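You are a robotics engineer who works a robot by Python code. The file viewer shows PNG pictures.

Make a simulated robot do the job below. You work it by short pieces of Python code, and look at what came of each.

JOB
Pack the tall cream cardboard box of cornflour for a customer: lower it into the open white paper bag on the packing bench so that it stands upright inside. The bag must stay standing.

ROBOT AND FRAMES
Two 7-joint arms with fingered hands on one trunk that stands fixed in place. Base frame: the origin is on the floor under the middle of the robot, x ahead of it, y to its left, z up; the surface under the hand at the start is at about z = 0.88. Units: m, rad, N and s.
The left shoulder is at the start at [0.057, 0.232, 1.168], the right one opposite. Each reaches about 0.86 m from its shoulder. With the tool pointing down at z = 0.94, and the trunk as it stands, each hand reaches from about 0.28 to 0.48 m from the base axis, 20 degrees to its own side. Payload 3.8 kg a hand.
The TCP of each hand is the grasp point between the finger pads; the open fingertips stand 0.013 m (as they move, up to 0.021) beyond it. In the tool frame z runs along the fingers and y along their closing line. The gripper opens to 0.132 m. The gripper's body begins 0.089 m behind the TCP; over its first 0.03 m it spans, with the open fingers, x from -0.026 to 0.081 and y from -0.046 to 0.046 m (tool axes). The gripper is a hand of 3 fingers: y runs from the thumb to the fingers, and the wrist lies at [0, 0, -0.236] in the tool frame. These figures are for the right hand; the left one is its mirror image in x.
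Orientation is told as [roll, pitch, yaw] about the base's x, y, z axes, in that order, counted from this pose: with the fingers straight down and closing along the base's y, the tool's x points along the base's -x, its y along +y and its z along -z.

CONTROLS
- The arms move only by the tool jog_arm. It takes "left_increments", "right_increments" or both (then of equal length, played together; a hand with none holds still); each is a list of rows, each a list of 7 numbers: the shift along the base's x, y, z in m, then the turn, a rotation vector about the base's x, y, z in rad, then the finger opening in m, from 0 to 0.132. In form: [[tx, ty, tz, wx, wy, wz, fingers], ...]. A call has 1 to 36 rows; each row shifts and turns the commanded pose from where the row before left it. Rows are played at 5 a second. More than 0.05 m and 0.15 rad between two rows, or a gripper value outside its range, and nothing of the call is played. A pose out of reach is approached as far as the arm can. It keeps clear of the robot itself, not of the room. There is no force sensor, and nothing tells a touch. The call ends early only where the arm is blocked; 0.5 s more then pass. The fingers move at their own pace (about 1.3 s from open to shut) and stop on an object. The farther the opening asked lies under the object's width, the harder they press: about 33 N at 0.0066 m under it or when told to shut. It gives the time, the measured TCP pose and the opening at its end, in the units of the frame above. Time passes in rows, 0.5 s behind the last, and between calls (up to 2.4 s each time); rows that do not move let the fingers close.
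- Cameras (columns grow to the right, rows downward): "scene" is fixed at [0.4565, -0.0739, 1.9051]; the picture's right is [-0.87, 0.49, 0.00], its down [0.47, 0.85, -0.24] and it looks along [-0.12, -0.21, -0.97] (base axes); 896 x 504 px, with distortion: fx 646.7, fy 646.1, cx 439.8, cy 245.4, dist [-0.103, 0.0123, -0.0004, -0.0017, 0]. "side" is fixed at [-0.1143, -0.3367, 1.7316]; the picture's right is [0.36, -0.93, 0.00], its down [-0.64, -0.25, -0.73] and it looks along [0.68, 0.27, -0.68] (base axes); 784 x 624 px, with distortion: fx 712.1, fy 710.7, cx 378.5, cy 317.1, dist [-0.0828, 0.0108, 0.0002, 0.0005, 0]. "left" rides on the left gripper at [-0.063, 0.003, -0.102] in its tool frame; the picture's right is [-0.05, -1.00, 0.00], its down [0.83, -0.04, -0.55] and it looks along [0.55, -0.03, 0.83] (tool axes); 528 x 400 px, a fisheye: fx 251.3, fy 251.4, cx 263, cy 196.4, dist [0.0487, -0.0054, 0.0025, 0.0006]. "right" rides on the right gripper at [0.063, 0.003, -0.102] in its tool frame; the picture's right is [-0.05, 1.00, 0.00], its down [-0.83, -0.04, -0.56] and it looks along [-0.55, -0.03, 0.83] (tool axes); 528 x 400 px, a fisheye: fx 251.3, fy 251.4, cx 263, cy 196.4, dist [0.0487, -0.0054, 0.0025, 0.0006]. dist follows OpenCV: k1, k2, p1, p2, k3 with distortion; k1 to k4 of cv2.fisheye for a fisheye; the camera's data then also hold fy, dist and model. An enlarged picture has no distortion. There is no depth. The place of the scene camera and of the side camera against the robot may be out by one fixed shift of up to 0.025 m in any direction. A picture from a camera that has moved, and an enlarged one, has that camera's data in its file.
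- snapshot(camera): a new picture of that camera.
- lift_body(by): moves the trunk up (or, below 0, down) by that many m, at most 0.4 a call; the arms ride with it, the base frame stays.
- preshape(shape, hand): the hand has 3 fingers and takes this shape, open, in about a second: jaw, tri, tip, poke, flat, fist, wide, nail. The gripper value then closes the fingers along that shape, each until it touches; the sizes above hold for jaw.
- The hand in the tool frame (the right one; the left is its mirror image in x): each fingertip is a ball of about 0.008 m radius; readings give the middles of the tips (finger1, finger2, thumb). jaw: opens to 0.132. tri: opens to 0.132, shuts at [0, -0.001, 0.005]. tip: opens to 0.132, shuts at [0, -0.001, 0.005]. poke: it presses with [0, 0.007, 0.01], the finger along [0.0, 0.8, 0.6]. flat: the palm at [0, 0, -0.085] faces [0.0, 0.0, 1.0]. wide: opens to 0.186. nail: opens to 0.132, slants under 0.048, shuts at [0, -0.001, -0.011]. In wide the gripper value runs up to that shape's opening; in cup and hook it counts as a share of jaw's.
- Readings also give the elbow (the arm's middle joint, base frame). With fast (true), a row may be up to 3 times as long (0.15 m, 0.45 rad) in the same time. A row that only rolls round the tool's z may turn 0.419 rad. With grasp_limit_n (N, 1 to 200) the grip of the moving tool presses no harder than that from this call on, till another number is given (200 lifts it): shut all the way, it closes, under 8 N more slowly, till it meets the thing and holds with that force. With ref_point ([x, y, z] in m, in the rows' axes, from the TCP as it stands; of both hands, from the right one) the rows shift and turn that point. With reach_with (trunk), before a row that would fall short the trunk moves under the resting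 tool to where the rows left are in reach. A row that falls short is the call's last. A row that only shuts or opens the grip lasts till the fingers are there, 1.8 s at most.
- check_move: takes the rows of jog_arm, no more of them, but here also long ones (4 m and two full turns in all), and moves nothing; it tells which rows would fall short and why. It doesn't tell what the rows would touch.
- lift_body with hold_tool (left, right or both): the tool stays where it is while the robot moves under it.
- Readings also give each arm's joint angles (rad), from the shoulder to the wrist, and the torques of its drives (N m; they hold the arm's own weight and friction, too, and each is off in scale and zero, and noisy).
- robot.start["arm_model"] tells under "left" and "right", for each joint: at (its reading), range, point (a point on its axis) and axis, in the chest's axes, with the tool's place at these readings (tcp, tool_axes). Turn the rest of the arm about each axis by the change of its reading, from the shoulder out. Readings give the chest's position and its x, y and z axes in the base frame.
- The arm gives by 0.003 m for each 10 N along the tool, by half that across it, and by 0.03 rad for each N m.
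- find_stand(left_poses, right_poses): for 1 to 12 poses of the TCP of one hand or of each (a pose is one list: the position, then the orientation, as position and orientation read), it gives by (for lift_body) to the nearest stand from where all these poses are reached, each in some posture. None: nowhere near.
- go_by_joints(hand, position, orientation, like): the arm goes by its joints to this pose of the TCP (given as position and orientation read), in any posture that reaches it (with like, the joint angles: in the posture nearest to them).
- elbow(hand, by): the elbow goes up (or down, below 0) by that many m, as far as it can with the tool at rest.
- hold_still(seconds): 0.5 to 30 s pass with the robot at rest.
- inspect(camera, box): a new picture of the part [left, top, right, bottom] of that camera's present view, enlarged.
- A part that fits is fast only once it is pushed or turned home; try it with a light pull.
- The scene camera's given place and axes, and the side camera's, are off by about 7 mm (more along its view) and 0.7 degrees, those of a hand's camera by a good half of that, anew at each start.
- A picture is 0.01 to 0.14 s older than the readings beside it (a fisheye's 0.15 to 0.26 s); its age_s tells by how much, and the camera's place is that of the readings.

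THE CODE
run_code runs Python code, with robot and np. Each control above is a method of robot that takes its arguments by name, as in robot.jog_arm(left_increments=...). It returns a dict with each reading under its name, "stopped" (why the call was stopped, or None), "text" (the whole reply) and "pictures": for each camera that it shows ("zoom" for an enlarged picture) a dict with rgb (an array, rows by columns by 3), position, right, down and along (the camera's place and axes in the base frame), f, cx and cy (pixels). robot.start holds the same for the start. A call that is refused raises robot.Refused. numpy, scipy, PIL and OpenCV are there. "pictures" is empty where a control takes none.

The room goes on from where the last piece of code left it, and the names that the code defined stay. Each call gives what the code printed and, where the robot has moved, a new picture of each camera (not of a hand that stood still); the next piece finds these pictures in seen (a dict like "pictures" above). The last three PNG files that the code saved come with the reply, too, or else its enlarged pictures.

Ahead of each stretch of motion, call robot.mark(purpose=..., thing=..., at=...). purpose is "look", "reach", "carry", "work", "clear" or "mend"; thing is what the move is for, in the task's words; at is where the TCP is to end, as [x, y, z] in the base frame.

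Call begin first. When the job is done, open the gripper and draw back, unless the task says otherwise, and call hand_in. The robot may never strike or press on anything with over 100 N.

Request:
begin()

```text
The code runs in /workdir/runs/start0.
t: 0.0
left_position: [0.3028, -0.031, 1.2908]
left_orientation: [0.0, 0.001, 0.002]
left_width: 0.132
left_shape: jaw
left_fingertips: [[-0.0122, 0.0732, 0.0052], [0.0123, 0.0745, 0.0048], [-0.0003, -0.0748, 0.0043]]
left_joint angles: [2.534, 0.632, -1.019, 1.422, -0.874, 2.011, 0.07]
left_joint torques: [13.1, 4.69, 5.92, -3.34, -0.02, -0.05, -0.05]
left_elbow: [0.2987, 0.2314, 1.384]
right_position: [0.2391, -0.2849, 1.3086]
right_orientation: [0.0, 0.001, 0.0]
right_width: 0.132
right_shape: jaw
right_fingertips: [[0.0124, 0.0734, 0.0046], [-0.0119, 0.074, 0.0049], [0.0001, -0.0752, 0.0034]]
right_joint angles: [0.642, 2.478, 0.45, 1.709, -0.45, 2.005, 2.244]
right_joint torques: [2.39, 5.84, 2.66, -3.65, 0.02, 0.01, 0.03]
right_elbow: [0.031, -0.439, 1.3939]
trunk travel left (down, up): [-0.439, 0.043]
chest position: [0.016, -0.0007, 1.1442]
chest axes: [[0.9538, 0.0004, -0.3003], [-0.0004, 1.0, 0.0], [0.3003, 0.0001, 0.9538]]
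at 0 s; pictures: scene, right, left, side
```

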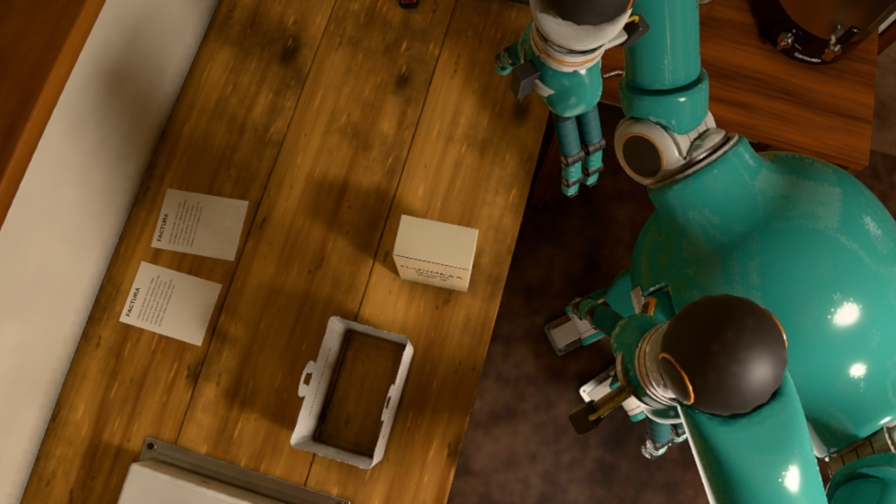

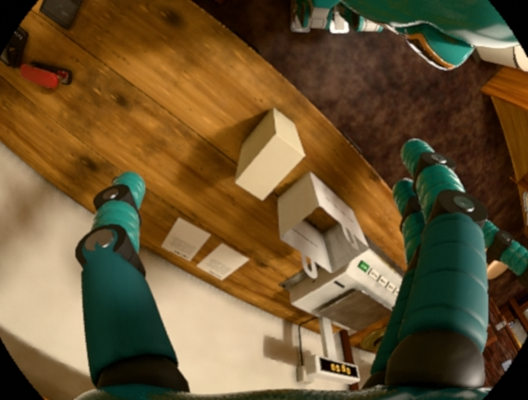

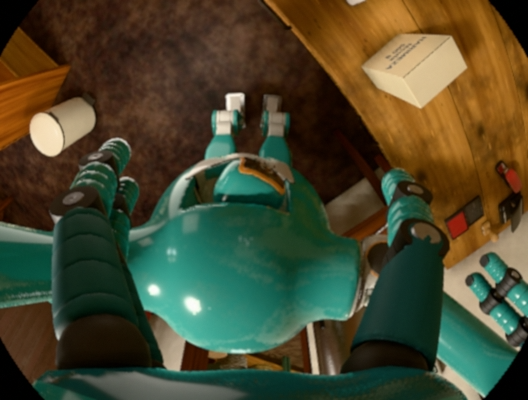

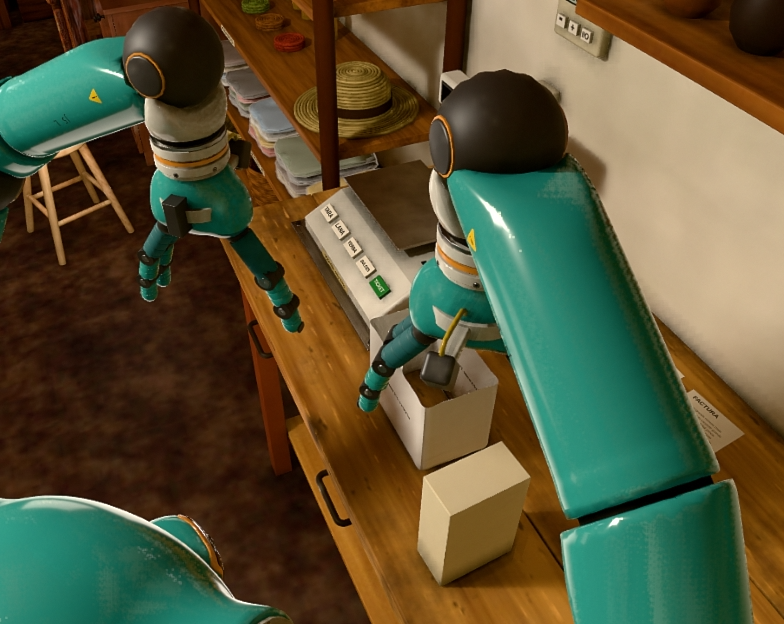

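```python
from PIL import Image
import cv2
print(robot.start.keys())
for k,v in robot.start['pictures'].items():
    print(k,{a:(b if a!='rgb' else b.shape) for a,b in v.items()})
Z={}
def zoom(cam,box,name):
    r=robot.inspect(camera=cam,box=box)
    p=r['pictures']['zoom']
    Z[name]=p
    Image.fromarray(p['rgb']).save(name+'.png')
    print(name,{a:(b if a!='rgb' else b.shape) for a,b in p.items()})
zoom('scene',[370,190,510,310],'sc_box')
zoom('scene',[260,300,450,490],'sc_bag')
zoom('side',[390,420,560,600],'sd_box')
```

```text
dict_keys(['stopped', 'text', 't', 'left_position', 'left_orientation', 'left_width', 'left_shape', 'left_fingertips', 'left_joint angles', 'left_joint torques', 'left_elbow', 'right_position', 'right_orientation', 'right_width', 'right_shape', 'right_fingertips', 'right_joint angles', 'right_joint torques', 'right_elbow', 'trunk travel left (down, up)', 'chest position', 'chest axes', 'pictures', 'arm_model'])
scene {'position': array([ 0.4565, -0.0739,  1.9051]), 'right': array([-0.873 ,  0.4877,  0.    ]), 'down': array([ 0.4732,  0.847 , -0.2423]), 'along': array([-0.1182, -0.2115, -0.9702]), 'f': 646.7, 'cx': 439.8, 'cy': 245.4, 'fy': 646.1, 'dist': array([-0.103 ,  0.0123, -0.0004, -0.0017,  0.    ]), 'model': 'radial', 'age_s': 0.098, 'rgb': (504, 896, 3)}
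right {'position': array([ 0.1744, -0.2806,  1.4088]), 'right': array([ 5.140e-02,  9.987e-01, -1.000e-04]), 'down': array([ 0.8307, -0.0427,  0.555 ]), 'along': array([ 0.5543, -0.0286, -0.8318]), 'f': 251.3, 'cx': 263.0, 'cy': 196.4, 'fy': 251.4, 'dist': array([ 0.0487, -0.0054,  0.0025,  0.0006]), 'model': 'fisheye', 'age_s': 0.245, 'rgb': (400, 528, 3)}
left {'position': array([ 0.3649, -0.0266,  1.3923]), 'right': array([ 5.310e-02, -9.986e-01,  4.000e-04]), 'down': array([-0.8313, -0.0439,  0.5541]), 'along': array([-0.5533, -0.0298, -0.8324]), 'f': 251.3, 'cx': 263.0, 'cy': 196.4, 'fy': 251.4, 'dist': array([ 0.0487, -0.0054,  0.0025,  0.0006]), 'model': 'fisheye', 'age_s': 0.244, 'rgb': (400, 528, 3)}
side {'position': array([-0.1143, -0.3367,  1.7316]), 'right': array([ 0.3642, -0.9313,  0.    ]), 'down': array([-0.6356, -0.2485, -0.7309]), 'along': array([ 0.6807,  0.2662, -0.6825]), 'f': 712.1, 'cx': 378.5, 'cy': 317.1, 'fy': 710.7, 'dist': array([-0.0828,  0.0108,  0.0002,  0.0005,  0.    ]), 'model': 'radial', 'age_s': 0.116, 'rgb': (624, 784, 3)}
sc_box {'position': array([ 0.4565, -0.0739,  1.9051]), 'right': array([-0.873 ,  0.4877,  0.    ]), 'down': array([ 0.4732,  0.847 , -0.2423]), 'along': array([-0.1182, -0.2115, -0.9702]), 'f': 2715.7, 'cx': 446.8, 'cy': 233.3, 'age_s': 0.098, 'rgb': (506, 896, 3)}
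sc_bag {'position': array([ 0.4565, -0.0739,  1.9051]), 'right': array([-0.873 ,  0.4877,  0.    ]), 'down': array([ 0.4732,  0.847 , -0.2423]), 'along': array([-0.1182, -0.2115, -0.9702]), 'f': 1669.6, 'cx': 671.4, 'cy': -141.3, 'age_s': 0.098, 'rgb': (506, 896, 3)}
sd_box {'position': array([-0.1143, -0.3367,  1.7316]), 'right': array([ 0.3642, -0.9313,  0.    ]), 'down': array([-0.6356, -0.2485, -0.7309]), 'along': array([ 0.6807,  0.2662, -0.6825]), 'f': 2417.9, 'cx': 58.7, 'cy': -350.6, 'age_s': 0.116, 'rgb': (630, 784, 3)}
at 0 s; pictures: sc_box.png, sc_bag.png, sd_box.png
```

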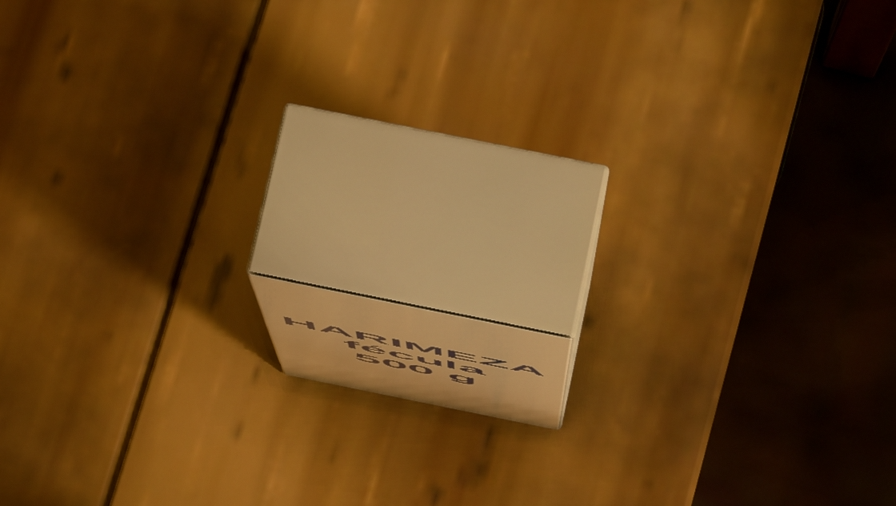

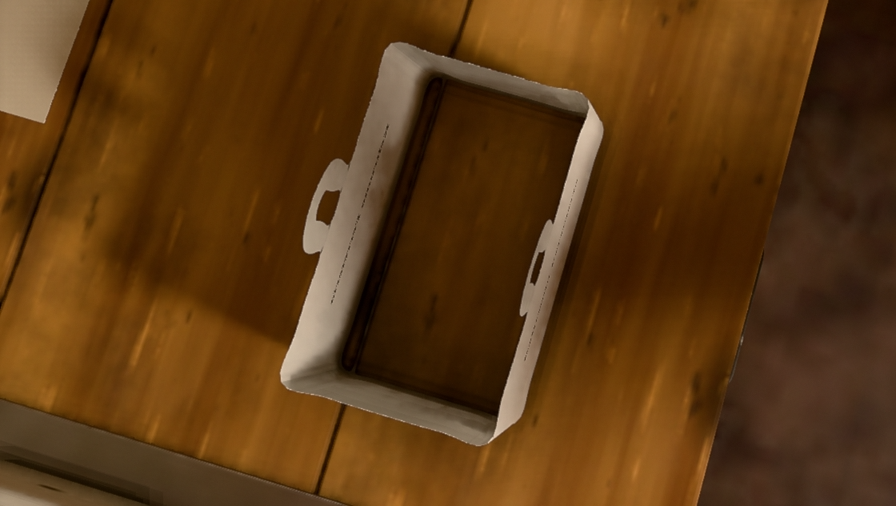

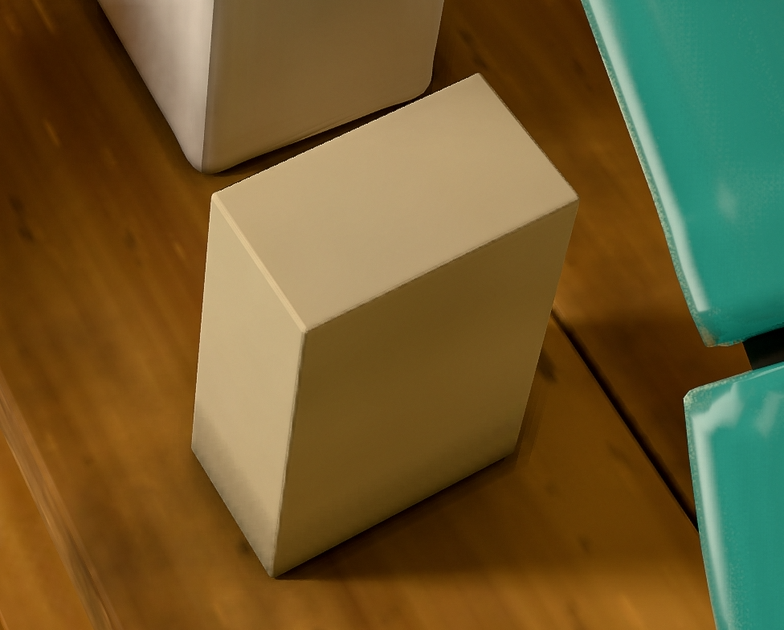

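```python
zoom('side',[350,290,530,490],'sd_bag')
zoom('right',[260,155,390,295],'r_bag')
zoom('right',[215,95,325,210],'r_box')
```

```text
sd_bag {'position': array([-0.1143, -0.3367,  1.7316]), 'right': array([ 0.3642, -0.9313,  0.    ]), 'down': array([-0.6356, -0.2485, -0.7309]), 'along': array([ 0.6807,  0.2662, -0.6825]), 'f': 2220.7, 'cx': 198.5, 'cy': 85.0, 'age_s': 0.116, 'rgb': (630, 784, 3)}
r_bag {'position': array([ 0.1744, -0.2806,  1.4088]), 'right': array([ 5.140e-02,  9.987e-01, -1.000e-04]), 'down': array([ 0.8307, -0.0427,  0.555 ]), 'along': array([ 0.5543, -0.0286, -0.8318]), 'f': 845.3, 'cx': 26.6, 'cy': 151.5, 'age_s': 0.245, 'rgb': (528, 528, 3)}
r_box {'position': array([ 0.1744, -0.2806,  1.4088]), 'right': array([ 5.140e-02,  9.987e-01, -1.000e-04]), 'down': array([ 0.8307, -0.0427,  0.555 ]), 'along': array([ 0.5543, -0.0286, -0.8318]), 'f': 1086.5, 'cx': 230.7, 'cy': 467.9, 'age_s': 0.245, 'rgb': (528, 528, 3)}
at 0 s; pictures: sd_bag.png, r_bag.png, r_box.png
```

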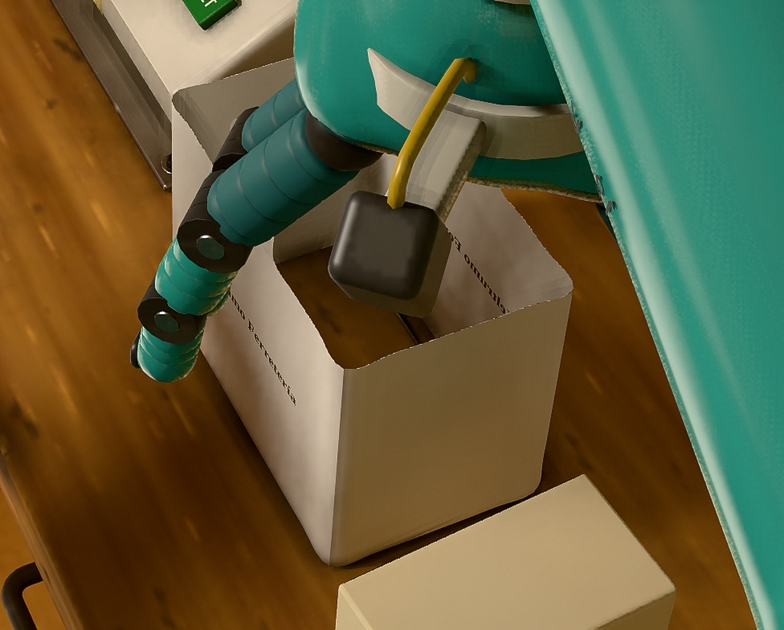

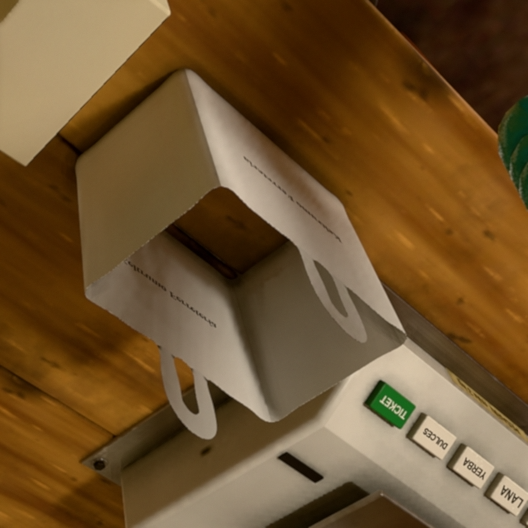

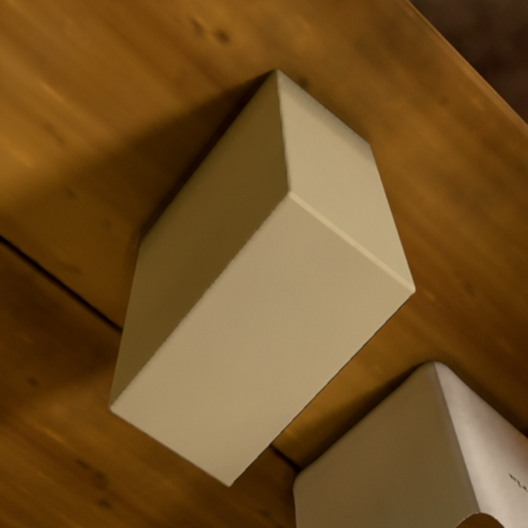

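```python
zoom('left',[355,20,480,120],'l_box')
def ray(p,u,v):
    if 'dist' in p and p.get('model'):
        K=np.array([[p['f'],0,p['cx']],[0,p.get('fy',p['f']),p['cy']],[0,0,1.]])
        pt=np.array([[[u,v]]],float)
        if p['model']=='fisheye': x,y=cv2.fisheye.undistortPoints(pt,K,np.array(p['dist']))[0,0]
        else: x,y=cv2.undistortPoints(pt,K,np.array(p['dist']))[0,0]
    else:
        x=(u-p['cx'])/p['f']; y=(v-p['cy'])/p['f']
    d=p['right']*x+p['down']*y+p['along']
    return np.array(p['position']),d/np.linalg.norm(d)
def tri(obs):
    A=np.zeros((3,3));b=np.zeros(3);R=[]
    for n,u,v in obs:
        o,d=ray(Z[n],u,v);M=np.eye(3)-np.outer(d,d);A+=M;b+=M@o;R.append((o,M))
    x=np.linalg.solve(A,b)
    return x.round(4),[round(float(np.linalg.norm(M@(x-o))),4) for o,M in R]
def atz(n,u,v,z):
    o,d=ray(Z[n],u,v);return (o+d*(z-o[2])/d[2]).round(4)
# box top corners: A near-robot/right(-y) ; B near-robot/left ; C far/left; D far/right
pts={'A':[('sc_box',609,167),('sd_box',305,332),('r_box',290,192)],
'B':[('sc_box',577,337),('sd_box',213,195),('r_box',415,291)],
'C':[('sc_box',249,270),('sd_box',478,73),('r_box',231,486)],
'D':[('sc_box',287,103),('sd_box',579,199),('r_box',110,408)],
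'Ab':[('sd_box',273,578),('r_box',278,69)],
'Bb':[('sc_box',562,430),('sd_box',191,450),('r_box',370,144)],
'Db':[('sd_box',514,455),('r_box',141,243)],
'bagA':[('sc_bag',588,93),('sd_bag',345,369),('r_bag',221,187)],
'bagD':[('sc_bag',393,42),('sd_bag',573,290),('r_bag',85,293)],
'bagB':[('sc_bag',485,446),('sd_bag',173,95),('r_bag',406,338)],
'bagC':[('sc_bag',281,383),('r_bag',270,421)],
'bagAb':[('sd_bag',332,567),('r_bag',186,68)],
'bagDb':[('sd_bag',540,490),('r_bag',77,160)],
'hfar':[('sc_bag',305,235),('r_bag',207,438)],
'hnear':[('sc_bag',523,300),('r_bag',362,342)],
}
for k,o in pts.items():
    print(k,tri(o))
    if len(o)==3: print('    ',tri(o[:2])[0],tri(o[1:])[0],tri([o[0],o[2]])[0])
```

```text
l_box {'position': array([ 0.3649, -0.0266,  1.3923]), 'right': array([ 5.310e-02, -9.986e-01,  4.000e-04]), 'down': array([-0.8313, -0.0439,  0.5541]), 'along': array([-0.5533, -0.0298, -0.8324]), 'f': 535.9, 'cx': -210.0, 'cy': 650.7, 'age_s': 0.244, 'rgb': (528, 528, 3)}
A (array([ 0.2982, -0.2601,  1.0512]), [0.0069, 0.0009, 0.0078])
     [ 0.2965 -0.2565  1.0512] [ 0.3018 -0.2628  1.0469] [ 0.2983 -0.2605  1.0513]
B (array([ 0.3361, -0.2163,  1.0512]), [0.0074, 0.0007, 0.0081])
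     [ 0.334  -0.2128  1.0516] [ 0.3504 -0.2158  1.0291] [ 0.3363 -0.2166  1.0515]
C (array([ 0.4159, -0.2863,  1.0537]), [0.0064, 0.0012, 0.0075])
     [ 0.4151 -0.283   1.0515] [ 0.3939 -0.2899  1.0855] [ 0.4161 -0.2865  1.0547]
D (array([ 0.378 , -0.3299,  1.0536]), [0.0064, 0.0013, 0.0075])
     [ 0.3775 -0.3268  1.0506] [ 0.3665 -0.3316  1.0731] [ 0.3782 -0.33    1.0551]
Ab (array([ 0.3029, -0.2616,  0.8765]), [0.0034, 0.0034])
Bb (array([ 0.3353, -0.2147,  0.8838]), [0.0079, 0.0001, 0.0079])
     [ 0.333  -0.2113  0.8847] [ 0.3436 -0.2162  0.8687] [ 0.3353 -0.2147  0.884 ]
Db (array([ 0.3808, -0.3332,  0.8843]), [0.0048, 0.0048])
bagA (array([ 0.4519, -0.1811,  1.0291]), [0.0057, 0.0018, 0.0074])
     [ 0.4501 -0.178   1.0279] [ 0.5689 -0.1485  0.8797] [ 0.4522 -0.1817  1.0306]
bagD (array([ 0.5281, -0.2564,  1.0286]), [0.0069, 0.0014, 0.008])
     [ 0.5275 -0.253   1.0256] [ 0.4184 -0.2693  1.1486] [ 0.5282 -0.2566  1.03  ]
bagB (array([ 0.5814, -0.0528,  1.0246]), [0.0065, 0.0011, 0.0074])
     [ 0.5792 -0.0498  1.0243] [ 0.6146 -0.0406  0.994 ] [ 0.5815 -0.0532  1.0256]
bagC (array([ 0.6564, -0.1309,  1.027 ]), [0.0076, 0.0076])
bagAb (array([ 0.4829, -0.1735,  0.8416]), [0.0022, 0.0022])
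bagDb (array([ 0.5173, -0.2599,  0.9046]), [0.0028, 0.0028])
hfar (array([ 0.6049, -0.1853,  1.0779]), [0.0088, 0.0088])
hnear (array([ 0.5279, -0.1057,  1.0768]), [0.0079, 0.0079])
at 0 s; pictures: l_box.png
```

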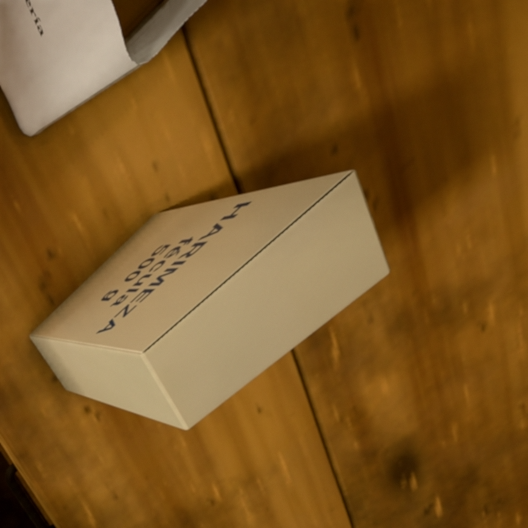

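```python
from scipy.optimize import least_squares
from scipy.spatial.transform import Rotation as Rot
pts['A'].append(('l_box',186,430)); pts['B'].append(('l_box',144,354)); pts['C'].append(('l_box',353,170)); pts['D'].append(('l_box',390,272))
pts['Bb'].append(('l_box',29,336)); pts['Ab'].append(('l_box',68,390))
pts['Cb']=[('sc_box',285,373),('l_box',161,211)]
pts['bagAb'].append(('l_box',29,137))
for k in ['A','B','C','D','Ab','Bb']:
    print(k,tri([o for o in pts[k] if o[0][0] in 'rl']))
camof=lambda n:n.split('_')[0]
def fit(pts,cams,sig,verbose=True):
    free=[k for k in pts if k not in ('A','B','C','D','Ab','Bb','Cb','Db')]
    def boxpts(b):
        cx,cy,yaw,L,W,H,z0=b
        e1=np.array([np.cos(yaw),np.sin(yaw),0]);e2=np.array([-np.sin(yaw),np.cos(yaw),0])
        P={}
        for k,(s1,s2) in dict(A=(-1,-1),B=(-1,1),C=(1,1),D=(1,-1)).items():
            q=np.array([cx,cy,z0])+e1*s1*L/2+e2*s2*W/2
            P[k+'b']=q;P[k]=q+[0,0,H]
        return P
    def res(x):
        b=x[:7];sh=x[7:10];cp=x[10:10+6*len(cams)].reshape(-1,6);fp=x[10+6*len(cams):].reshape(-1,3)
        P=boxpts(b);P.update({k:fp[i] for i,k in enumerate(free)})
        r=[]
        for k,obs in pts.items():
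            for n,u,v in obs:
                c=camof(n);i=cams.index(c)
                o,d=ray(Z[n],u,v)
                o=o+cp[i,:3]+(sh if c in('sc','sd') else 0);d=Rot.from_rotvec(cp[i,3:]).apply(d)
                w=P[k]-o;e=np.cross(w,d)
                r+=list(e/(0.001 if k not in free else 0.002))
        for i,c in enumerate(cams):
            r+=list(cp[i,:3]/sig[c][0])+list(cp[i,3:]/sig[c][1])
        r+=list(sh/0.012);r.append((b[6]-0.88)/0.005)
        return np.array(r)
    x0=np.r_[0.357,-0.273,-0.72,0.105,0.058,0.17,0.88,np.zeros(3+6*len(cams)),np.concatenate([tri(pts[k])[0] for k in free])]
    s=least_squares(res,x0,loss='soft_l1')
    x=s.x
    print('box',x[:7].round(4),'shift',x[7:10].round(4),'cost',s.cost)
    cp=x[10:10+6*len(cams)].reshape(-1,6);print(cp.round(4))
    fp=x[10+6*len(cams):].reshape(-1,3)
    F={k:fp[i] for i,k in enumerate(free)}
    for k in F:print(k,F[k].round(4))
    cov=np.linalg.inv(s.jac.T@s.jac);print('sd',np.sqrt(np.diag(cov))[:7].round(4))
    corr={c:(cp[i,:3]+(x[7:10] if c in('sc','sd') else 0),cp[i,3:]) for i,c in enumerate(cams)}
    return x[:7],F,corr
sig={'sc':(0.005,0.008),'sd':(0.005,0.008),'r':(0.003,0.005),'l':(0.003,0.005)}
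box,F,corr=fit(pts,['sc','sd','r','l'],sig)
print(robot.start['arm_model'])
```

```text
A (array([ 0.3064, -0.2687,  1.0463]), [0.0034, 0.0034])
B (array([ 0.3447, -0.2247,  1.0488]), [0.0036, 0.0036])
C (array([ 0.4273, -0.2947,  1.0466]), [0.0026, 0.0026])
D (array([ 0.3891, -0.3401,  1.0458]), [0.003, 0.003])
Ab (array([ 0.3056, -0.2674,  0.883 ]), [0.0041, 0.0041])
Bb (array([ 0.3436, -0.2231,  0.8801]), [0.0037, 0.0037])
box [ 0.3656 -0.2822 -0.7126  0.1085  0.0584  0.1669  0.8817] shift [ 0.0031 -0.008   0.0014] cost 11.057092999137163
[[ 0.0017  0.0006  0.     -0.0081 -0.0076  0.0003]
 [-0.0011 -0.0019  0.0002 -0.0008 -0.0037  0.0002]
 [ 0.0022 -0.0001 -0.001  -0.0055 -0.002   0.0002]
 [-0.0026  0.0006  0.0003  0.0011  0.0007 -0.0027]]
bagA [ 0.4604 -0.1895  1.0268]
bagD [ 0.5384 -0.2654  1.0251]
bagB [ 0.5898 -0.0609  1.0233]
bagC [ 0.6664 -0.1388  1.0239]
bagAb [ 0.4617 -0.1876  0.8844]
bagDb [ 0.539  -0.265   0.8822]
hfar [ 0.6146 -0.1932  1.0752]
hnear [ 0.5359 -0.1134  1.0746]
sd [0.0034 0.0029 0.0051 0.0009 0.0007 0.002  0.0044]
{'left': {'at': [2.53404, 0.63233, -1.01962, 1.42209, -0.87493, 2.00992, 0.07069], 'range': [[-1.15192, 2.96706], [-0.40143, 2.56563], [-2.56563, 2.56563], [0.03491, 2.51327], [-2.86234, 2.86234], [-2.00713, 2.00713], [-3.00197, 3.00197]], 'point': [[0.02, 0.1739, 0.0], [0.0316, 0.2319, 0.0355], [0.0838, 0.2399, 0.1165], [0.1976, 0.2311, 0.3135], [0.1966, 0.1516, 0.3737], [0.1585, -0.0311, 0.4519], [0.175, -0.0311, 0.3995]], 'axis': [[0.0, -0.9553, -0.2955], [-0.8211, -0.1687, 0.5453], [-0.5396, -0.0823, -0.8379], [0.797, -0.3707, -0.4768], [0.1884, 0.9027, -0.3868], [0.9513, -0.07, 0.3001], [-0.3008, 0.0005, 0.9537]], 'slides': [False, False, False, False, False, False, False], 'tcp': [0.2296, -0.0312, 0.2265], 'tool_axes': [[-0.9537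, -0.0006, -0.3008], [-0.0004, 1.0, -0.0006], [0.3008, -0.0005, -0.9537]]}, 'right': {'at': [0.64228, 2.47889, 0.45099, 1.70885, -0.44942, 2.00591, 2.24519], 'range': [[-1.15192, 2.96706], [-0.40143, 2.56563], [-2.56563, 2.56563], [0.03491, 2.51327], [-2.86234, 2.86234], [-2.00713, 2.00713], [-3.00197, 3.00197]], 'point': [[0.02, -0.1739, 0.0], [0.0322, -0.2417, 0.0039], [-0.0009, -0.3045, 0.0696], [-0.0631, -0.4367, 0.2441], [-0.0189, -0.3998, 0.3255], [0.0921, -0.2851, 0.4499], [0.1087, -0.2851, 0.3975]], 'axis': [[0.0, -0.9553, 0.2955], [-0.8007, -0.177, -0.5723], [-0.3423, -0.6489, 0.6796], [-0.7915, 0.5888, 0.1636], [0.5486, 0.5666, 0.6149], [-0.5959, 0.7808, -0.1878], [0.3006, 0.0, -0.9538]], 'slides': [False, False, False, False, False, False, False], 'tcp': [0.1632, -0.2851, 0.2245], 'tool_axes': [[-0.9538, -0.0005, -0.3006], [-0.0004, 1.0, -0.0001], [0.3006, 0.0, -0.9538]]}}
at 0 s; pictures: none, as the robot has not moved
```

```python
zoom('side',[120,170,320,350],'sd_lh')
zoom('scene',[480,20,640,210],'sc_rh')
for nm,(y0,y1) in dict(length=(0.858,-0.789),length2=(0.858,2.353),width=(-0.7126,0.782)).items():
    poses=[[0.3656,-0.2822,1.02,0,0,y0],[0.3656,-0.2822,1.23,0,0,y0],[0.5638,-0.1637,1.25,0,0,y1],[0.5638,-0.1637,1.02,0,0,y1]]
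    print(nm,robot.find_stand(right_poses=poses)['text'])
    p0=np.array(robot.start['right_position']);rows=[];yy=0
    for p in poses:
        rows.append(list(np.array(p[:3])-p0)+[0,0,p[5]-yy,0.132]);p0=np.array(p[:3]);yy=p[5]
    print(robot.check_move(right_increments=rows)['text'])
```

```text
sd_lh {'position': array([-0.1143, -0.3367,  1.7316]), 'right': array([ 0.3642, -0.9313,  0.    ]), 'down': array([-0.6356, -0.2485, -0.7309]), 'along': array([ 0.6807,  0.2662, -0.6825]), 'f': 2450.2, 'cx': 944.2, 'cy': 514.9, 'age_s': 0.116, 'rgb': (630, 784, 3)}
sc_rh {'position': array([ 0.4565, -0.0739,  1.9051]), 'right': array([-0.873 ,  0.4877,  0.    ]), 'down': array([ 0.4732,  0.847 , -0.2423]), 'along': array([-0.1182, -0.2115, -0.9702]), 'f': 1671.8, 'cx': 130.5, 'cy': 597.3, 'age_s': 0.098, 'rgb': (506, 896, 3)}
length by: None
right hand would fall short: row 3, 4 (row 3: joint 2, 6 at its end (1 is at the shoulder); short by 0.153 m and 1.082 rad; another posture of the arm reaches the last pose; with reach_with the robot looks for a place from which the rows are in reach)
right fingertips at the last pose, as now bent (base frame): [[0.607, -0.103, 1.015], [0.624, -0.12, 1.015], [0.51, -0.217, 1.016]]
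length2 by: None
right hand would fall short: row 3, 4 (row 3: joint 2, 6 at its end (1 is at the shoulder); short by 0.153 m and 0.977 rad; another posture of the arm reaches the last pose; with reach_with the robot looks for a place from which the rows are in reach)
right fingertips at the last pose, as now bent (base frame): [[0.519, -0.225, 1.015], [0.503, -0.208, 1.015], [0.617, -0.111, 1.016]]
width by: None
right hand would fall short: row 3, 4 (row 3: joint 2, 6 at its end (1 is at the shoulder); short by 0.153 m and 0.977 rad; another posture of the arm reaches the last pose; with reach_with the robot looks for a place from which the rows are in reach)
right fingertips at the last pose, as now bent (base frame): [[0.503, -0.12, 1.015], [0.52, -0.103, 1.015], [0.616, -0.217, 1.016]]
at 0 s; pictures: scene, side, sd_lh.png, sc_rh.png
```

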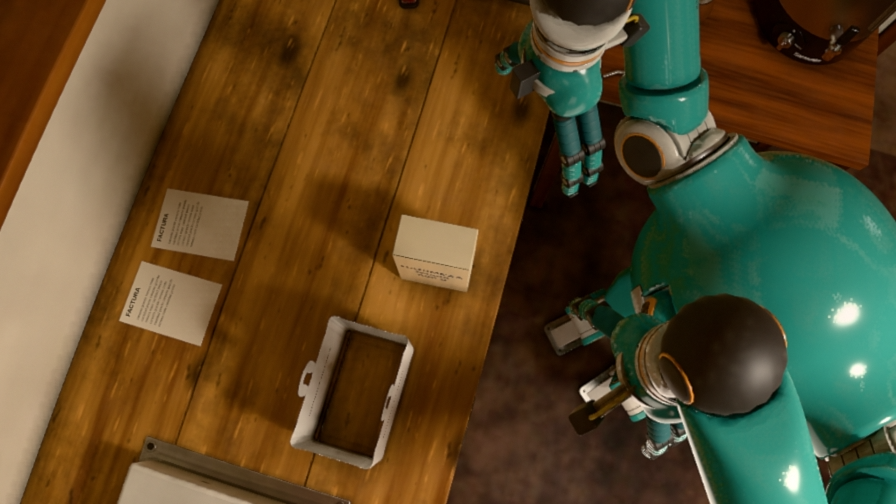

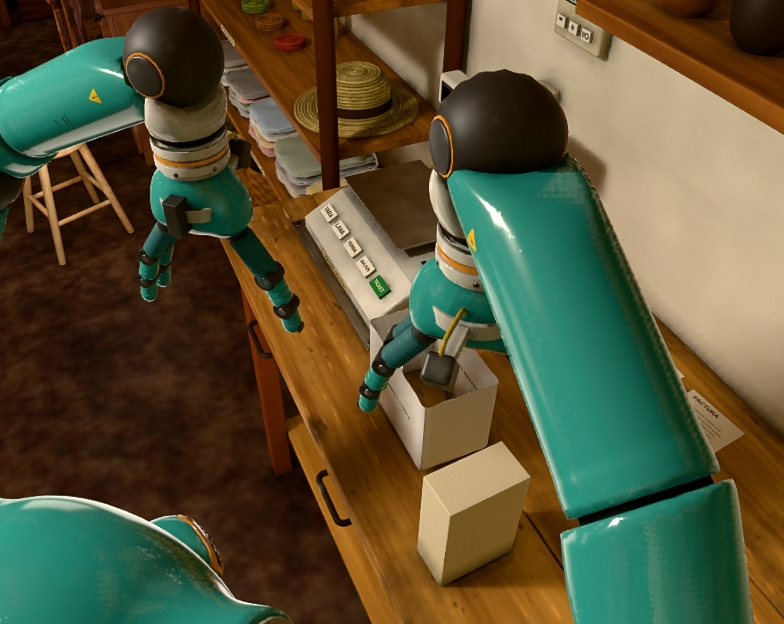

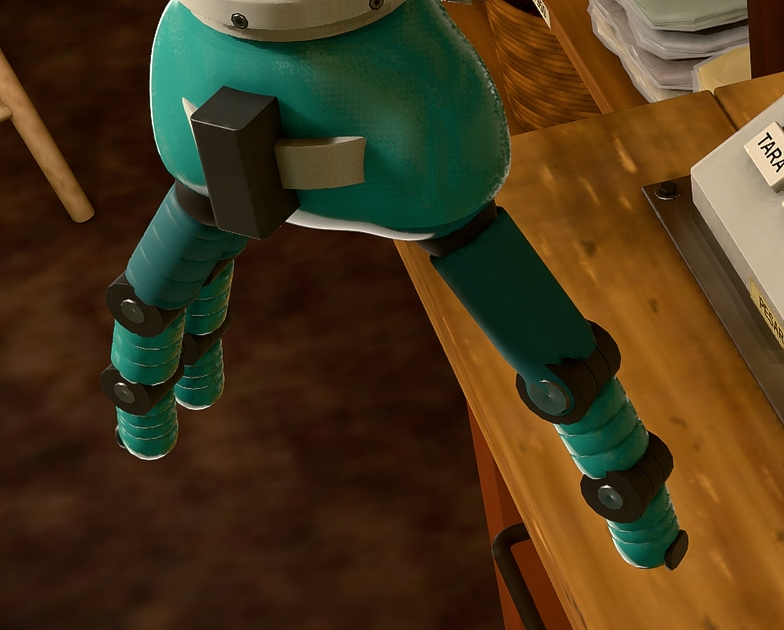

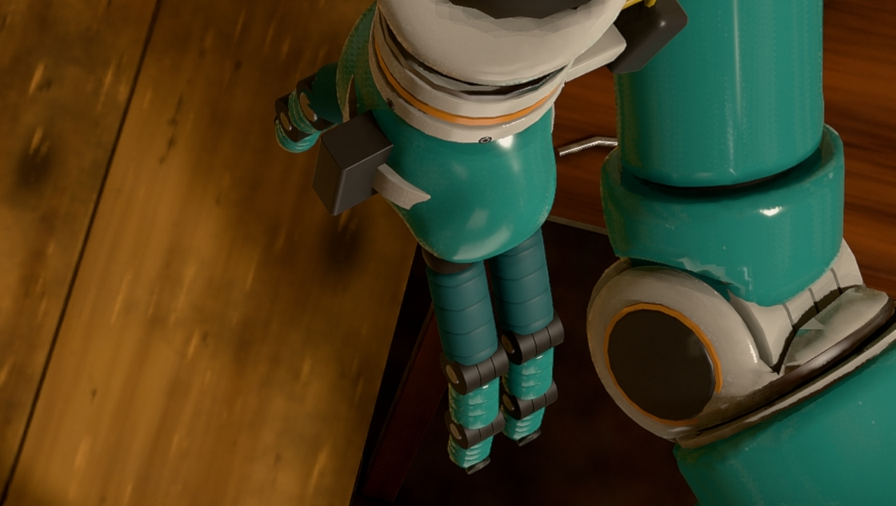

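```python
def cray(n,u,v):
    o,d=ray(Z[n],u,v);t,w=corr[camof(n)];return o+t,Rot.from_rotvec(w).apply(d)
def atx(n,u,v,x):
    o,d=cray(n,u,v);return o+d*(x-o[0])/d[0]
L0=np.array(robot.start['left_position'])
for nm,u,v,dx in [('th base',455,215,0),('th j2',550,397,-.012),('th j3',610,496,-.011),('th tip',643,540,0),('f j2',132,313,-.023),('f j3',125,393,-.021),('f tip',148,432,-.012)]:
    print(nm,(atx('sd_lh',u,v,L0[0]+dx)-L0).round(4))
AM=robot.start['arm_model']['right']
CP=np.array(robot.start['chest position']);CA=np.array(robot.start['chest axes']).T
def fk(q,CP=CP,CA=CA,full=False):
    R=np.eye(3);t=np.zeros(3);P=[]
    for i in range(7):
        a=np.array(AM['axis'][i]);a=a/np.linalg.norm(a);p=np.array(AM['point'][i])
        P.append(CP+CA@(R@p+t))
        Ri=Rot.from_rotvec(a*(q[i]-AM['at'][i])).as_matrix()
        t=R@(p-Ri@p)+t;R=R@Ri
    pos=CP+CA@(R@np.array(AM['tcp'])+t);Rt=CA@R@np.array(AM['tool_axes']).T
    return (pos,Rt,P) if full else (pos,Rt)
q0=np.array(robot.start['right_joint angles'])
print(fk(q0,full=True))
rng=np.array(AM['range'])
R0=np.diag([-1.,1,-1])
def ik(p,R,qi,mid=0.0):
    def f(q):
        a,b=fk(q);return np.r_[(a-p)*10,Rot.from_matrix(b@R.T).as_rotvec()*3,(q-qi)*0.003]
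    s=least_squares(f,np.clip(qi,rng[:,0]+1e-3,rng[:,1]-1e-3),bounds=(rng[:,0],rng[:,1]))
    a,b=fk(s.x);return s.x,np.linalg.norm(a-p),np.linalg.norm(Rot.from_matrix(b@R.T).as_rotvec())
```

```text
th base [ 0.     -0.0246  0.0859]
th j2 [-0.012  -0.0524  0.0454]
th j3 [-0.011  -0.0657  0.0153]
th tip [ 0.     -0.0675 -0.0095]
f j2 [-0.023   0.0641  0.0466]
f j3 [-0.021   0.0763  0.0141]
f tip [-0.012   0.0811 -0.0087]
(array([ 0.23957391, -0.28593683,  1.30903816]), array([[-1.00000394e+00, -1.26544460e-03,  1.69236087e-04],
       [-1.36535469e-03,  9.99998824e-01,  1.00520929e-03],
       [-1.70563263e-04,  1.00501957e-03, -1.00000417e+00]]), [array([ 0.03514556, -0.174592  ,  1.138194  ]), array([ 0.04797487, -0.24238774,  1.13824842]), array([ 0.03620191, -0.30525531,  1.21080727]), array([ 0.02945562, -0.43763081,  1.39580849]), array([ 0.09613576, -0.40079066,  1.46012784]), array([ 0.23947398, -0.28617436,  1.54537591]), array([ 0.23956491, -0.28611913,  1.49041183])])
at 0 s; pictures: none, as the robot has not moved
```

```python
def Rz(a):return Rot.from_rotvec([0,0,a]).as_matrix()
def toolR(yaw,tilt):
    # lean about the closing axis: tilt>0 makes fingers point along yaw-direction (ahead)
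    return Rz(yaw)@Rot.from_rotvec([0,-tilt,0]).as_matrix()@R0
def margin_ik(p,R,qi):
    def f(q):
        a,b=fk(q)
        m=np.minimum(q-rng[:,0],rng[:,1]-q)
        return np.r_[(a-p)*100,Rot.from_matrix(b@R.T).as_rotvec()*30,np.maximum(0,0.35-m)*0.5,(q-qi)*0.003]
    s=least_squares(f,np.clip(qi,rng[:,0]+1e-3,rng[:,1]-1e-3),bounds=(rng[:,0],rng[:,1]))
    a,b=fk(s.x);return s.x,np.linalg.norm(a-p),np.linalg.norm(Rot.from_matrix(b@R.T).as_rotvec())
for nm,(y0,y1) in dict(length=(0.858,-0.789),width=(-0.7126,0.782)).items():
  for tl in [0,15,25,35,45]:
    t=np.radians(tl);q=q0.copy();print(nm,tl)
    for p,y in [([0.3656,-0.2822,1.10],y0),([0.3656,-0.2822,1.025],y0),([0.42,-0.29,1.19],(y0+y1)/2),([0.46,-0.265,1.19],y1),([0.5638,-0.1637,1.19],y1),([0.5638,-0.1637,1.025],y1)]:
        q,e,er=margin_ik(np.array(p),toolR(y,t),q)
        print('   ',p,q.round(2),round(e,4),round(er,3),fk(q,full=True)[2][3].round(2))
```

```text
length 0
    [0.3656, -0.2822, 1.1] [-0.43  2.22  1.14  1.97 -0.98  1.6   1.56] 0.0 0.0 [ 0.15 -0.49  1.31]
    [0.3656, -0.2822, 1.025] [-0.54  2.21  1.06  2.1  -1.1   1.4   1.6 ] 0.0 0.0 [ 0.16 -0.49  1.3 ]
    [0.42, -0.29, 1.19] [-0.34  2.41  1.09  1.54 -0.88  1.77  2.17] 0.0 0.0 [ 0.17 -0.44  1.35]
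    [0.46, -0.265, 1.19] [-0.4   2.57  1.05  1.37 -0.83  1.72  2.93] 0.0 0.0 [ 0.2  -0.4   1.36]
    [0.5638, -0.1637, 1.19] [-0.72  2.57  1.47  1.36 -1.03  1.59  3.  ] 0.0766 0.206 [ 0.24 -0.41  1.32]
    [0.5638, -0.1637, 1.025] [-0.98  2.57  1.44  1.5  -1.12  1.33  3.  ] 0.0641 0.181 [ 0.26 -0.42  1.27]
length 15
    [0.3656, -0.2822, 1.1] [ 0.34  2.1   0.37  2.13 -0.91  1.33  1.47] 0.0 0.0 [ 0.09 -0.52  1.3 ]
    [0.3656, -0.2822, 1.025] [-0.8   1.97  1.34  2.21 -1.2   1.26  1.56] 0.0 0.0 [ 0.11 -0.53  1.26]
    [0.42, -0.29, 1.19] [-0.43  2.23  1.35  1.79 -1.1   1.66  2.33] 0.0 0.0 [ 0.15 -0.48  1.32]
    [0.46, -0.265, 1.19] [-0.2   2.57  0.89  1.59 -0.96  1.58  3.  ] 0.0072 0.028 [ 0.17 -0.4   1.38]
    [0.5638, -0.1637, 1.19] [-0.66  2.57  1.45  1.45 -1.21  1.57  3.  ] 0.0757 0.217 [ 0.23 -0.41  1.33]
    [0.5638, -0.1637, 1.025] [-0.93  2.57  1.4   1.56 -1.29  1.31  3.  ] 0.0707 0.238 [ 0.26 -0.42  1.28]
length 25
    [0.3656, -0.2822, 1.1] [-0.59  1.86  1.35  2.17 -1.06  1.32  1.5 ] 0.0 0.0 [ 0.08 -0.55  1.25]
    [0.3656, -0.2822, 1.025] [-0.8   1.83  1.3   2.28 -1.21  1.1   1.49] 0.0 0.0 [ 0.07 -0.55  1.24]
    [0.42, -0.29, 1.19] [-0.48  2.13  1.45  1.96 -1.23  1.58  2.42] 0.0 0.0 [ 0.13 -0.5   1.3 ]
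    [0.46, -0.265, 1.19] [-0.08  2.57  0.79  1.69 -1.05  1.5   3.  ] 0.02 0.084 [ 0.15 -0.4   1.39]
    [0.5638, -0.1637, 1.19] [-0.66  2.57  1.47  1.51 -1.35  1.57  3.  ] 0.0779 0.237 [ 0.23 -0.41  1.33]
    [0.5638, -0.1637, 1.025] [-0.96  2.57  1.47  1.59 -1.45  1.35  3.  ] 0.0792 0.293 [ 0.26 -0.42  1.28]
length 35
    [0.3656, -0.2822, 1.1] [-0.8   1.73  1.5   2.23 -1.05  1.14  1.41] 0.0 0.0 [ 0.04 -0.55  1.23]
    [0.3656, -0.2822, 1.025] [-0.81  1.7   1.25  2.33 -1.2   0.94  1.39] 0.0 0.0 [ 0.03 -0.56  1.22]
    [0.42, -0.29, 1.19] [-0.47  2.04  1.47  2.12 -1.36  1.48  2.49] 0.0 0.0 [ 0.11 -0.52  1.29]
    [0.46, -0.265, 1.19] [ 0.    2.57  0.73  1.78 -1.15  1.46  3.  ] 0.0341 0.147 [ 0.14 -0.4   1.4 ]
    [0.5638, -0.1637, 1.19] [-0.7   2.57  1.54  1.57 -1.53  1.6   3.  ] 0.0824 0.264 [ 0.24 -0.41  1.33]
    [0.5638, -0.1637, 1.025] [-1.15  2.57  1.73  1.65 -1.72  1.47  3.  ] 0.0912 0.343 [ 0.27 -0.43  1.25]
length 45
    [0.3656, -0.2822, 1.1] [-0.8   1.61  1.43  2.29 -1.01  0.96  1.3 ] 0.0 0.0 [ 0.   -0.56  1.21]
    [0.3656, -0.2822, 1.025] [-0.81  1.58  1.16  2.37 -1.16  0.77  1.24] 0.0 0.0 [-0.   -0.56  1.2 ]
    [0.42, -0.29, 1.19] [-0.56  1.95  1.57  2.27 -1.53  1.38  2.58] 0.0 0.0 [ 0.1  -0.53  1.27]
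    [0.46, -0.265, 1.19] [-1.05  2.49  2.05  1.8  -1.87  2.01  3.  ] 0.0589 0.191 [ 0.24 -0.44  1.28]
    [0.5638, -0.1637, 1.19] [-0.82  2.57  1.71  1.66 -1.76  1.69  3.  ] 0.0892 0.288 [ 0.25 -0.41  1.31]
    [0.5638, -0.1637, 1.025] [-1.15  2.57  1.75  1.72 -1.87  1.51  3.  ] 0.1029 0.392 [ 0.27 -0.43  1.25]
width 0
    [0.3656, -0.2822, 1.1] [ 0.14  2.45  0.4   2.   -0.73  1.34  2.91] 0.0 0.0 [ 0.12 -0.44  1.38]
    [0.3656, -0.2822, 1.025] [ 0.02  2.47  0.34  2.12 -0.83  1.1   2.95] 0.0 0.0 [ 0.14 -0.44  1.38]
    [0.42, -0.29, 1.19] [-0.34  2.41  1.09  1.54 -0.88  1.77  2.17] 0.0 0.0 [ 0.17 -0.44  1.35]
    [0.46, -0.265, 1.19] [-0.51  2.54  1.23  1.37 -0.92  1.78  1.41] 0.0 0.0 [ 0.21 -0.41  1.35]
    [0.5638, -0.1637, 1.19] [-0.77  2.57  1.57  1.4  -1.09  1.62  1.54] 0.0757 0.198 [ 0.24 -0.41  1.31]
    [0.5638, -0.1637, 1.025] [-1.06  2.57  1.57  1.57 -1.24  1.37  1.6 ] 0.0614 0.159 [ 0.26 -0.43  1.26]
width 15
    [0.3656, -0.2822, 1.1] [ 0.34  2.57  0.26  2.17 -0.85  1.17  3.  ] 0.0064 0.03 [ 0.08 -0.41  1.41]
    [0.3656, -0.2822, 1.025] [ 0.22  2.57  0.17  2.26 -0.95  0.95  3.  ] 0.0177 0.084 [ 0.11 -0.41  1.4 ]
    [0.42, -0.29, 1.19] [-0.43  2.23  1.35  1.79 -1.1   1.66  2.33] 0.0 0.0 [ 0.15 -0.48  1.32]
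    [0.46, -0.265, 1.19] [-0.71  2.33  1.57  1.56 -1.03  1.64  1.5 ] 0.0 0.0 [ 0.19 -0.47  1.31]
    [0.5638, -0.1637, 1.19] [-0.78  2.57  1.57  1.38 -1.07  1.46  1.52] 0.0378 0.099 [ 0.24 -0.41  1.31]
    [0.5638, -0.1637, 1.025] [-1.08  2.57  1.57  1.57 -1.25  1.2   1.6 ] 0.0243 0.06 [ 0.27 -0.43  1.26]
width 25
    [0.3656, -0.2822, 1.1] [ 0.46  2.57  0.18  2.25 -0.96  1.14  3.  ] 0.0238 0.109 [ 0.06 -0.42  1.41]
    [0.3656, -0.2822, 1.025] [ 0.34  2.57  0.08  2.32 -1.05  0.93  3.  ] 0.0372 0.175 [ 0.08 -0.42  1.41]
    [0.42, -0.29, 1.19] [ 0.16  2.22  0.73  1.98 -1.08  1.41  2.34] 0.0 0.0 [ 0.1  -0.49  1.34]
    [0.46, -0.265, 1.19] [-0.39  2.22  1.18  1.69 -0.92  1.38  1.44] 0.0 0.0 [ 0.15 -0.49  1.32]
    [0.5638, -0.1637, 1.19] [-0.79  2.57  1.57  1.37 -1.06  1.35  1.51] 0.0128 0.033 [ 0.24 -0.41  1.31]
    [0.5638, -0.1637, 1.025] [-1.03  2.57  1.46  1.58 -1.21  1.02  1.58] 0.0003 0.001 [ 0.26 -0.42  1.26]
width 35
    [0.3656, -0.2822, 1.1] [ 0.58  2.57  0.11  2.32 -1.06  1.11  3.  ] 0.0417 0.188 [ 0.04 -0.42  1.41]
    [0.3656, -0.2822, 1.025] [ 0.48  2.57 -0.01  2.38 -1.15  0.91  3.  ] 0.0574 0.263 [ 0.06 -0.42  1.41]
    [0.42, -0.29, 1.19] [ 0.57  2.22  0.32  2.16 -1.17  1.22  2.41] 0.0 0.0 [ 0.07 -0.5   1.34]
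    [0.46, -0.265, 1.19] [ 0.17  2.18  0.53  1.83 -0.77  1.11  1.33] 0.0 0.0 [ 0.1  -0.5   1.33]
    [0.5638, -0.1637, 1.19] [-0.8   2.5   1.56  1.45 -1.05  1.18  1.51] 0.0 0.0 [ 0.23 -0.43  1.31]
    [0.5638, -0.1637, 1.025] [-0.86  2.49  1.19  1.71 -1.11  0.69  1.54] 0.0 0.0 [ 0.24 -0.44  1.29]
width 45
    [0.3656, -0.2822, 1.1] [ 0.73  2.57  0.03  2.4  -1.17  1.1   3.  ] 0.0604 0.263 [ 0.01 -0.43  1.4 ]
    [0.3656, -0.2822, 1.025] [ 0.65  2.57 -0.12  2.46 -1.26  0.91  3.  ] 0.0788 0.346 [ 0.03 -0.43  1.4 ]
    [0.42, -0.29, 1.19] [ 0.91  2.22 -0.    2.33 -1.33  1.08  2.53] 0.0 0.0 [ 0.04 -0.5   1.33]
    [0.46, -0.265, 1.19] [ 0.99  1.72 -0.04  2.   -1.12  1.26  1.57] 0.0 0.0 [ 0.14 -0.55  1.21]
    [0.5638, -0.1637, 1.19] [ 1.56  1.2  -0.48  1.77 -1.54  1.43  1.74] 0.0 0.0 [ 0.29 -0.46  1.18]
    [0.5638, -0.1637, 1.025] [ 1.16  1.21 -0.52  1.96 -1.75  1.13  1.73] 0.0 0.0 [ 0.25 -0.49  1.1 ]
at 0 s; pictures: none, as the robot has not moved
```

```python
rs=np.random.default_rng(0)
def marg(q):return np.minimum(q-rng[:,0],rng[:,1]-q).min()
import time
t0=time.time()
for nm,(y0,y1) in dict(length=(0.858,-0.789),width=(-0.7126,0.782)).items():
  for tl in [0,15,25,35]:
    t=np.radians(tl);sols=[]
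    for i in range(8):
        qi=np.r_[rs.uniform(0.5,2.8),rs.uniform(0,2),rs.uniform(-2,2),1.0,rs.uniform(-2,2),rs.uniform(0.5,1.9),rs.uniform(-2,2)]
        q,e,er=margin_ik(np.array([0.5638,-0.1637,1.19]),toolR(y1,t),qi)
        sols.append((e+er*.3,-marg(q),q))
    sols.sort(key=lambda s:(round(s[0],3),s[1]))
    print(nm,tl)
    for s in sols[:3]:print('   ',round(s[0],4),round(-s[1],2),s[2].round(2),fk(s[2],full=True)[2][3].round(2))
print(time.time()-t0)
```

```text
length 0
    0.0 0.21 [2.64 0.02 2.26 0.99 1.01 1.79 2.01] [ 0.29 -0.09  1.35]
    0.0 0.21 [2.64 0.02 2.26 0.99 1.01 1.79 2.01] [ 0.29 -0.09  1.35]
    0.0 0.21 [2.64 0.02 2.26 0.99 1.01 1.79 2.01] [ 0.29 -0.09  1.35]
length 15
    0.0 0.21 [ 2.71 -0.19  2.19  1.24  1.02  1.58  1.93] [ 0.25 -0.03  1.33]
    0.0 0.21 [ 2.71 -0.19  2.19  1.24  1.02  1.58  1.93] [ 0.25 -0.03  1.33]
    0.0001 0.02 [ 2.76  0.78 -2.29  1.24 -0.81  1.46  2.98] [ 0.27 -0.28  1.41]
length 25
    0.0 0.09 [ 2.78 -0.31  2.22  1.38 -2.16 -1.4  -1.21] [0.22 0.   1.32]
    0.0002 0.0 [ 2.92  0.65 -2.54  1.37 -0.75  1.26  3.  ] [ 0.23 -0.23  1.44]
    0.0002 0.0 [ 2.92  0.65 -2.54  1.37 -0.75  1.26  3.  ] [ 0.23 -0.23  1.44]
length 35
    0.0 0.35 [ 2.62  0.87 -1.9   1.51  1.75 -1.61  0.21] [ 0.28 -0.3   1.39]
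    0.0 0.35 [ 2.57  0.88 -1.82  1.51  1.7  -1.66  0.22] [ 0.29 -0.31  1.38]
    0.0001 0.08 [ 2.54  0.89 -1.78  1.51 -1.46  1.69 -2.92] [ 0.3  -0.31  1.37]
width 0
    0.0 0.35 [ 2.59  0.81 -2.12  1.   -0.71  1.66  1.29] [ 0.3  -0.29  1.38]
    0.0 0.35 [ 2.59  0.81 -2.12  1.    2.43 -1.66 -1.85] [ 0.3  -0.29  1.38]
    0.0 0.21 [2.64 0.02 2.26 0.99 1.01 1.79 0.43] [ 0.29 -0.09  1.35]
width 15
    0.0 0.4 [ 2.57  1.07 -1.94  1.31 -0.85  1.41  1.43] [ 0.27 -0.37  1.37]
    0.0 0.35 [ 2.62  1.05 -2.02  1.31 -0.8   1.38  1.41] [ 0.27 -0.36  1.38]
    0.0 0.35 [ 2.22  1.08 -1.32  1.32 -1.2   1.66  1.59] [ 0.31 -0.39  1.31]
width 25
    0.0 0.35 [ 2.62  1.19 -1.99  1.49 -0.85  1.19  1.45] [ 0.25 -0.4   1.37]
    0.0 0.35 [ 1.94  1.13 -0.9   1.49 -1.39  1.66  1.68] [ 0.31 -0.42  1.25]
    0.0 0.35 [ 1.94  1.13 -0.9   1.49 -1.39  1.66  1.68] [ 0.31 -0.42  1.25]
width 35
    0.0 0.54 [ 1.83  1.23 -0.82  1.64 -1.4   1.47  1.71] [ 0.29 -0.45  1.23]
    0.0 0.53 [ 2.44  1.35 -1.72  1.65 -1.03  1.09  1.56] [ 0.24 -0.45  1.33]
    0.0 0.37 [ 2.6   1.33 -1.95  1.65 -0.92  1.    1.49] [ 0.23 -0.44  1.35]
4.311334133148193
at 0 s; pictures: none, as the robot has not moved
```

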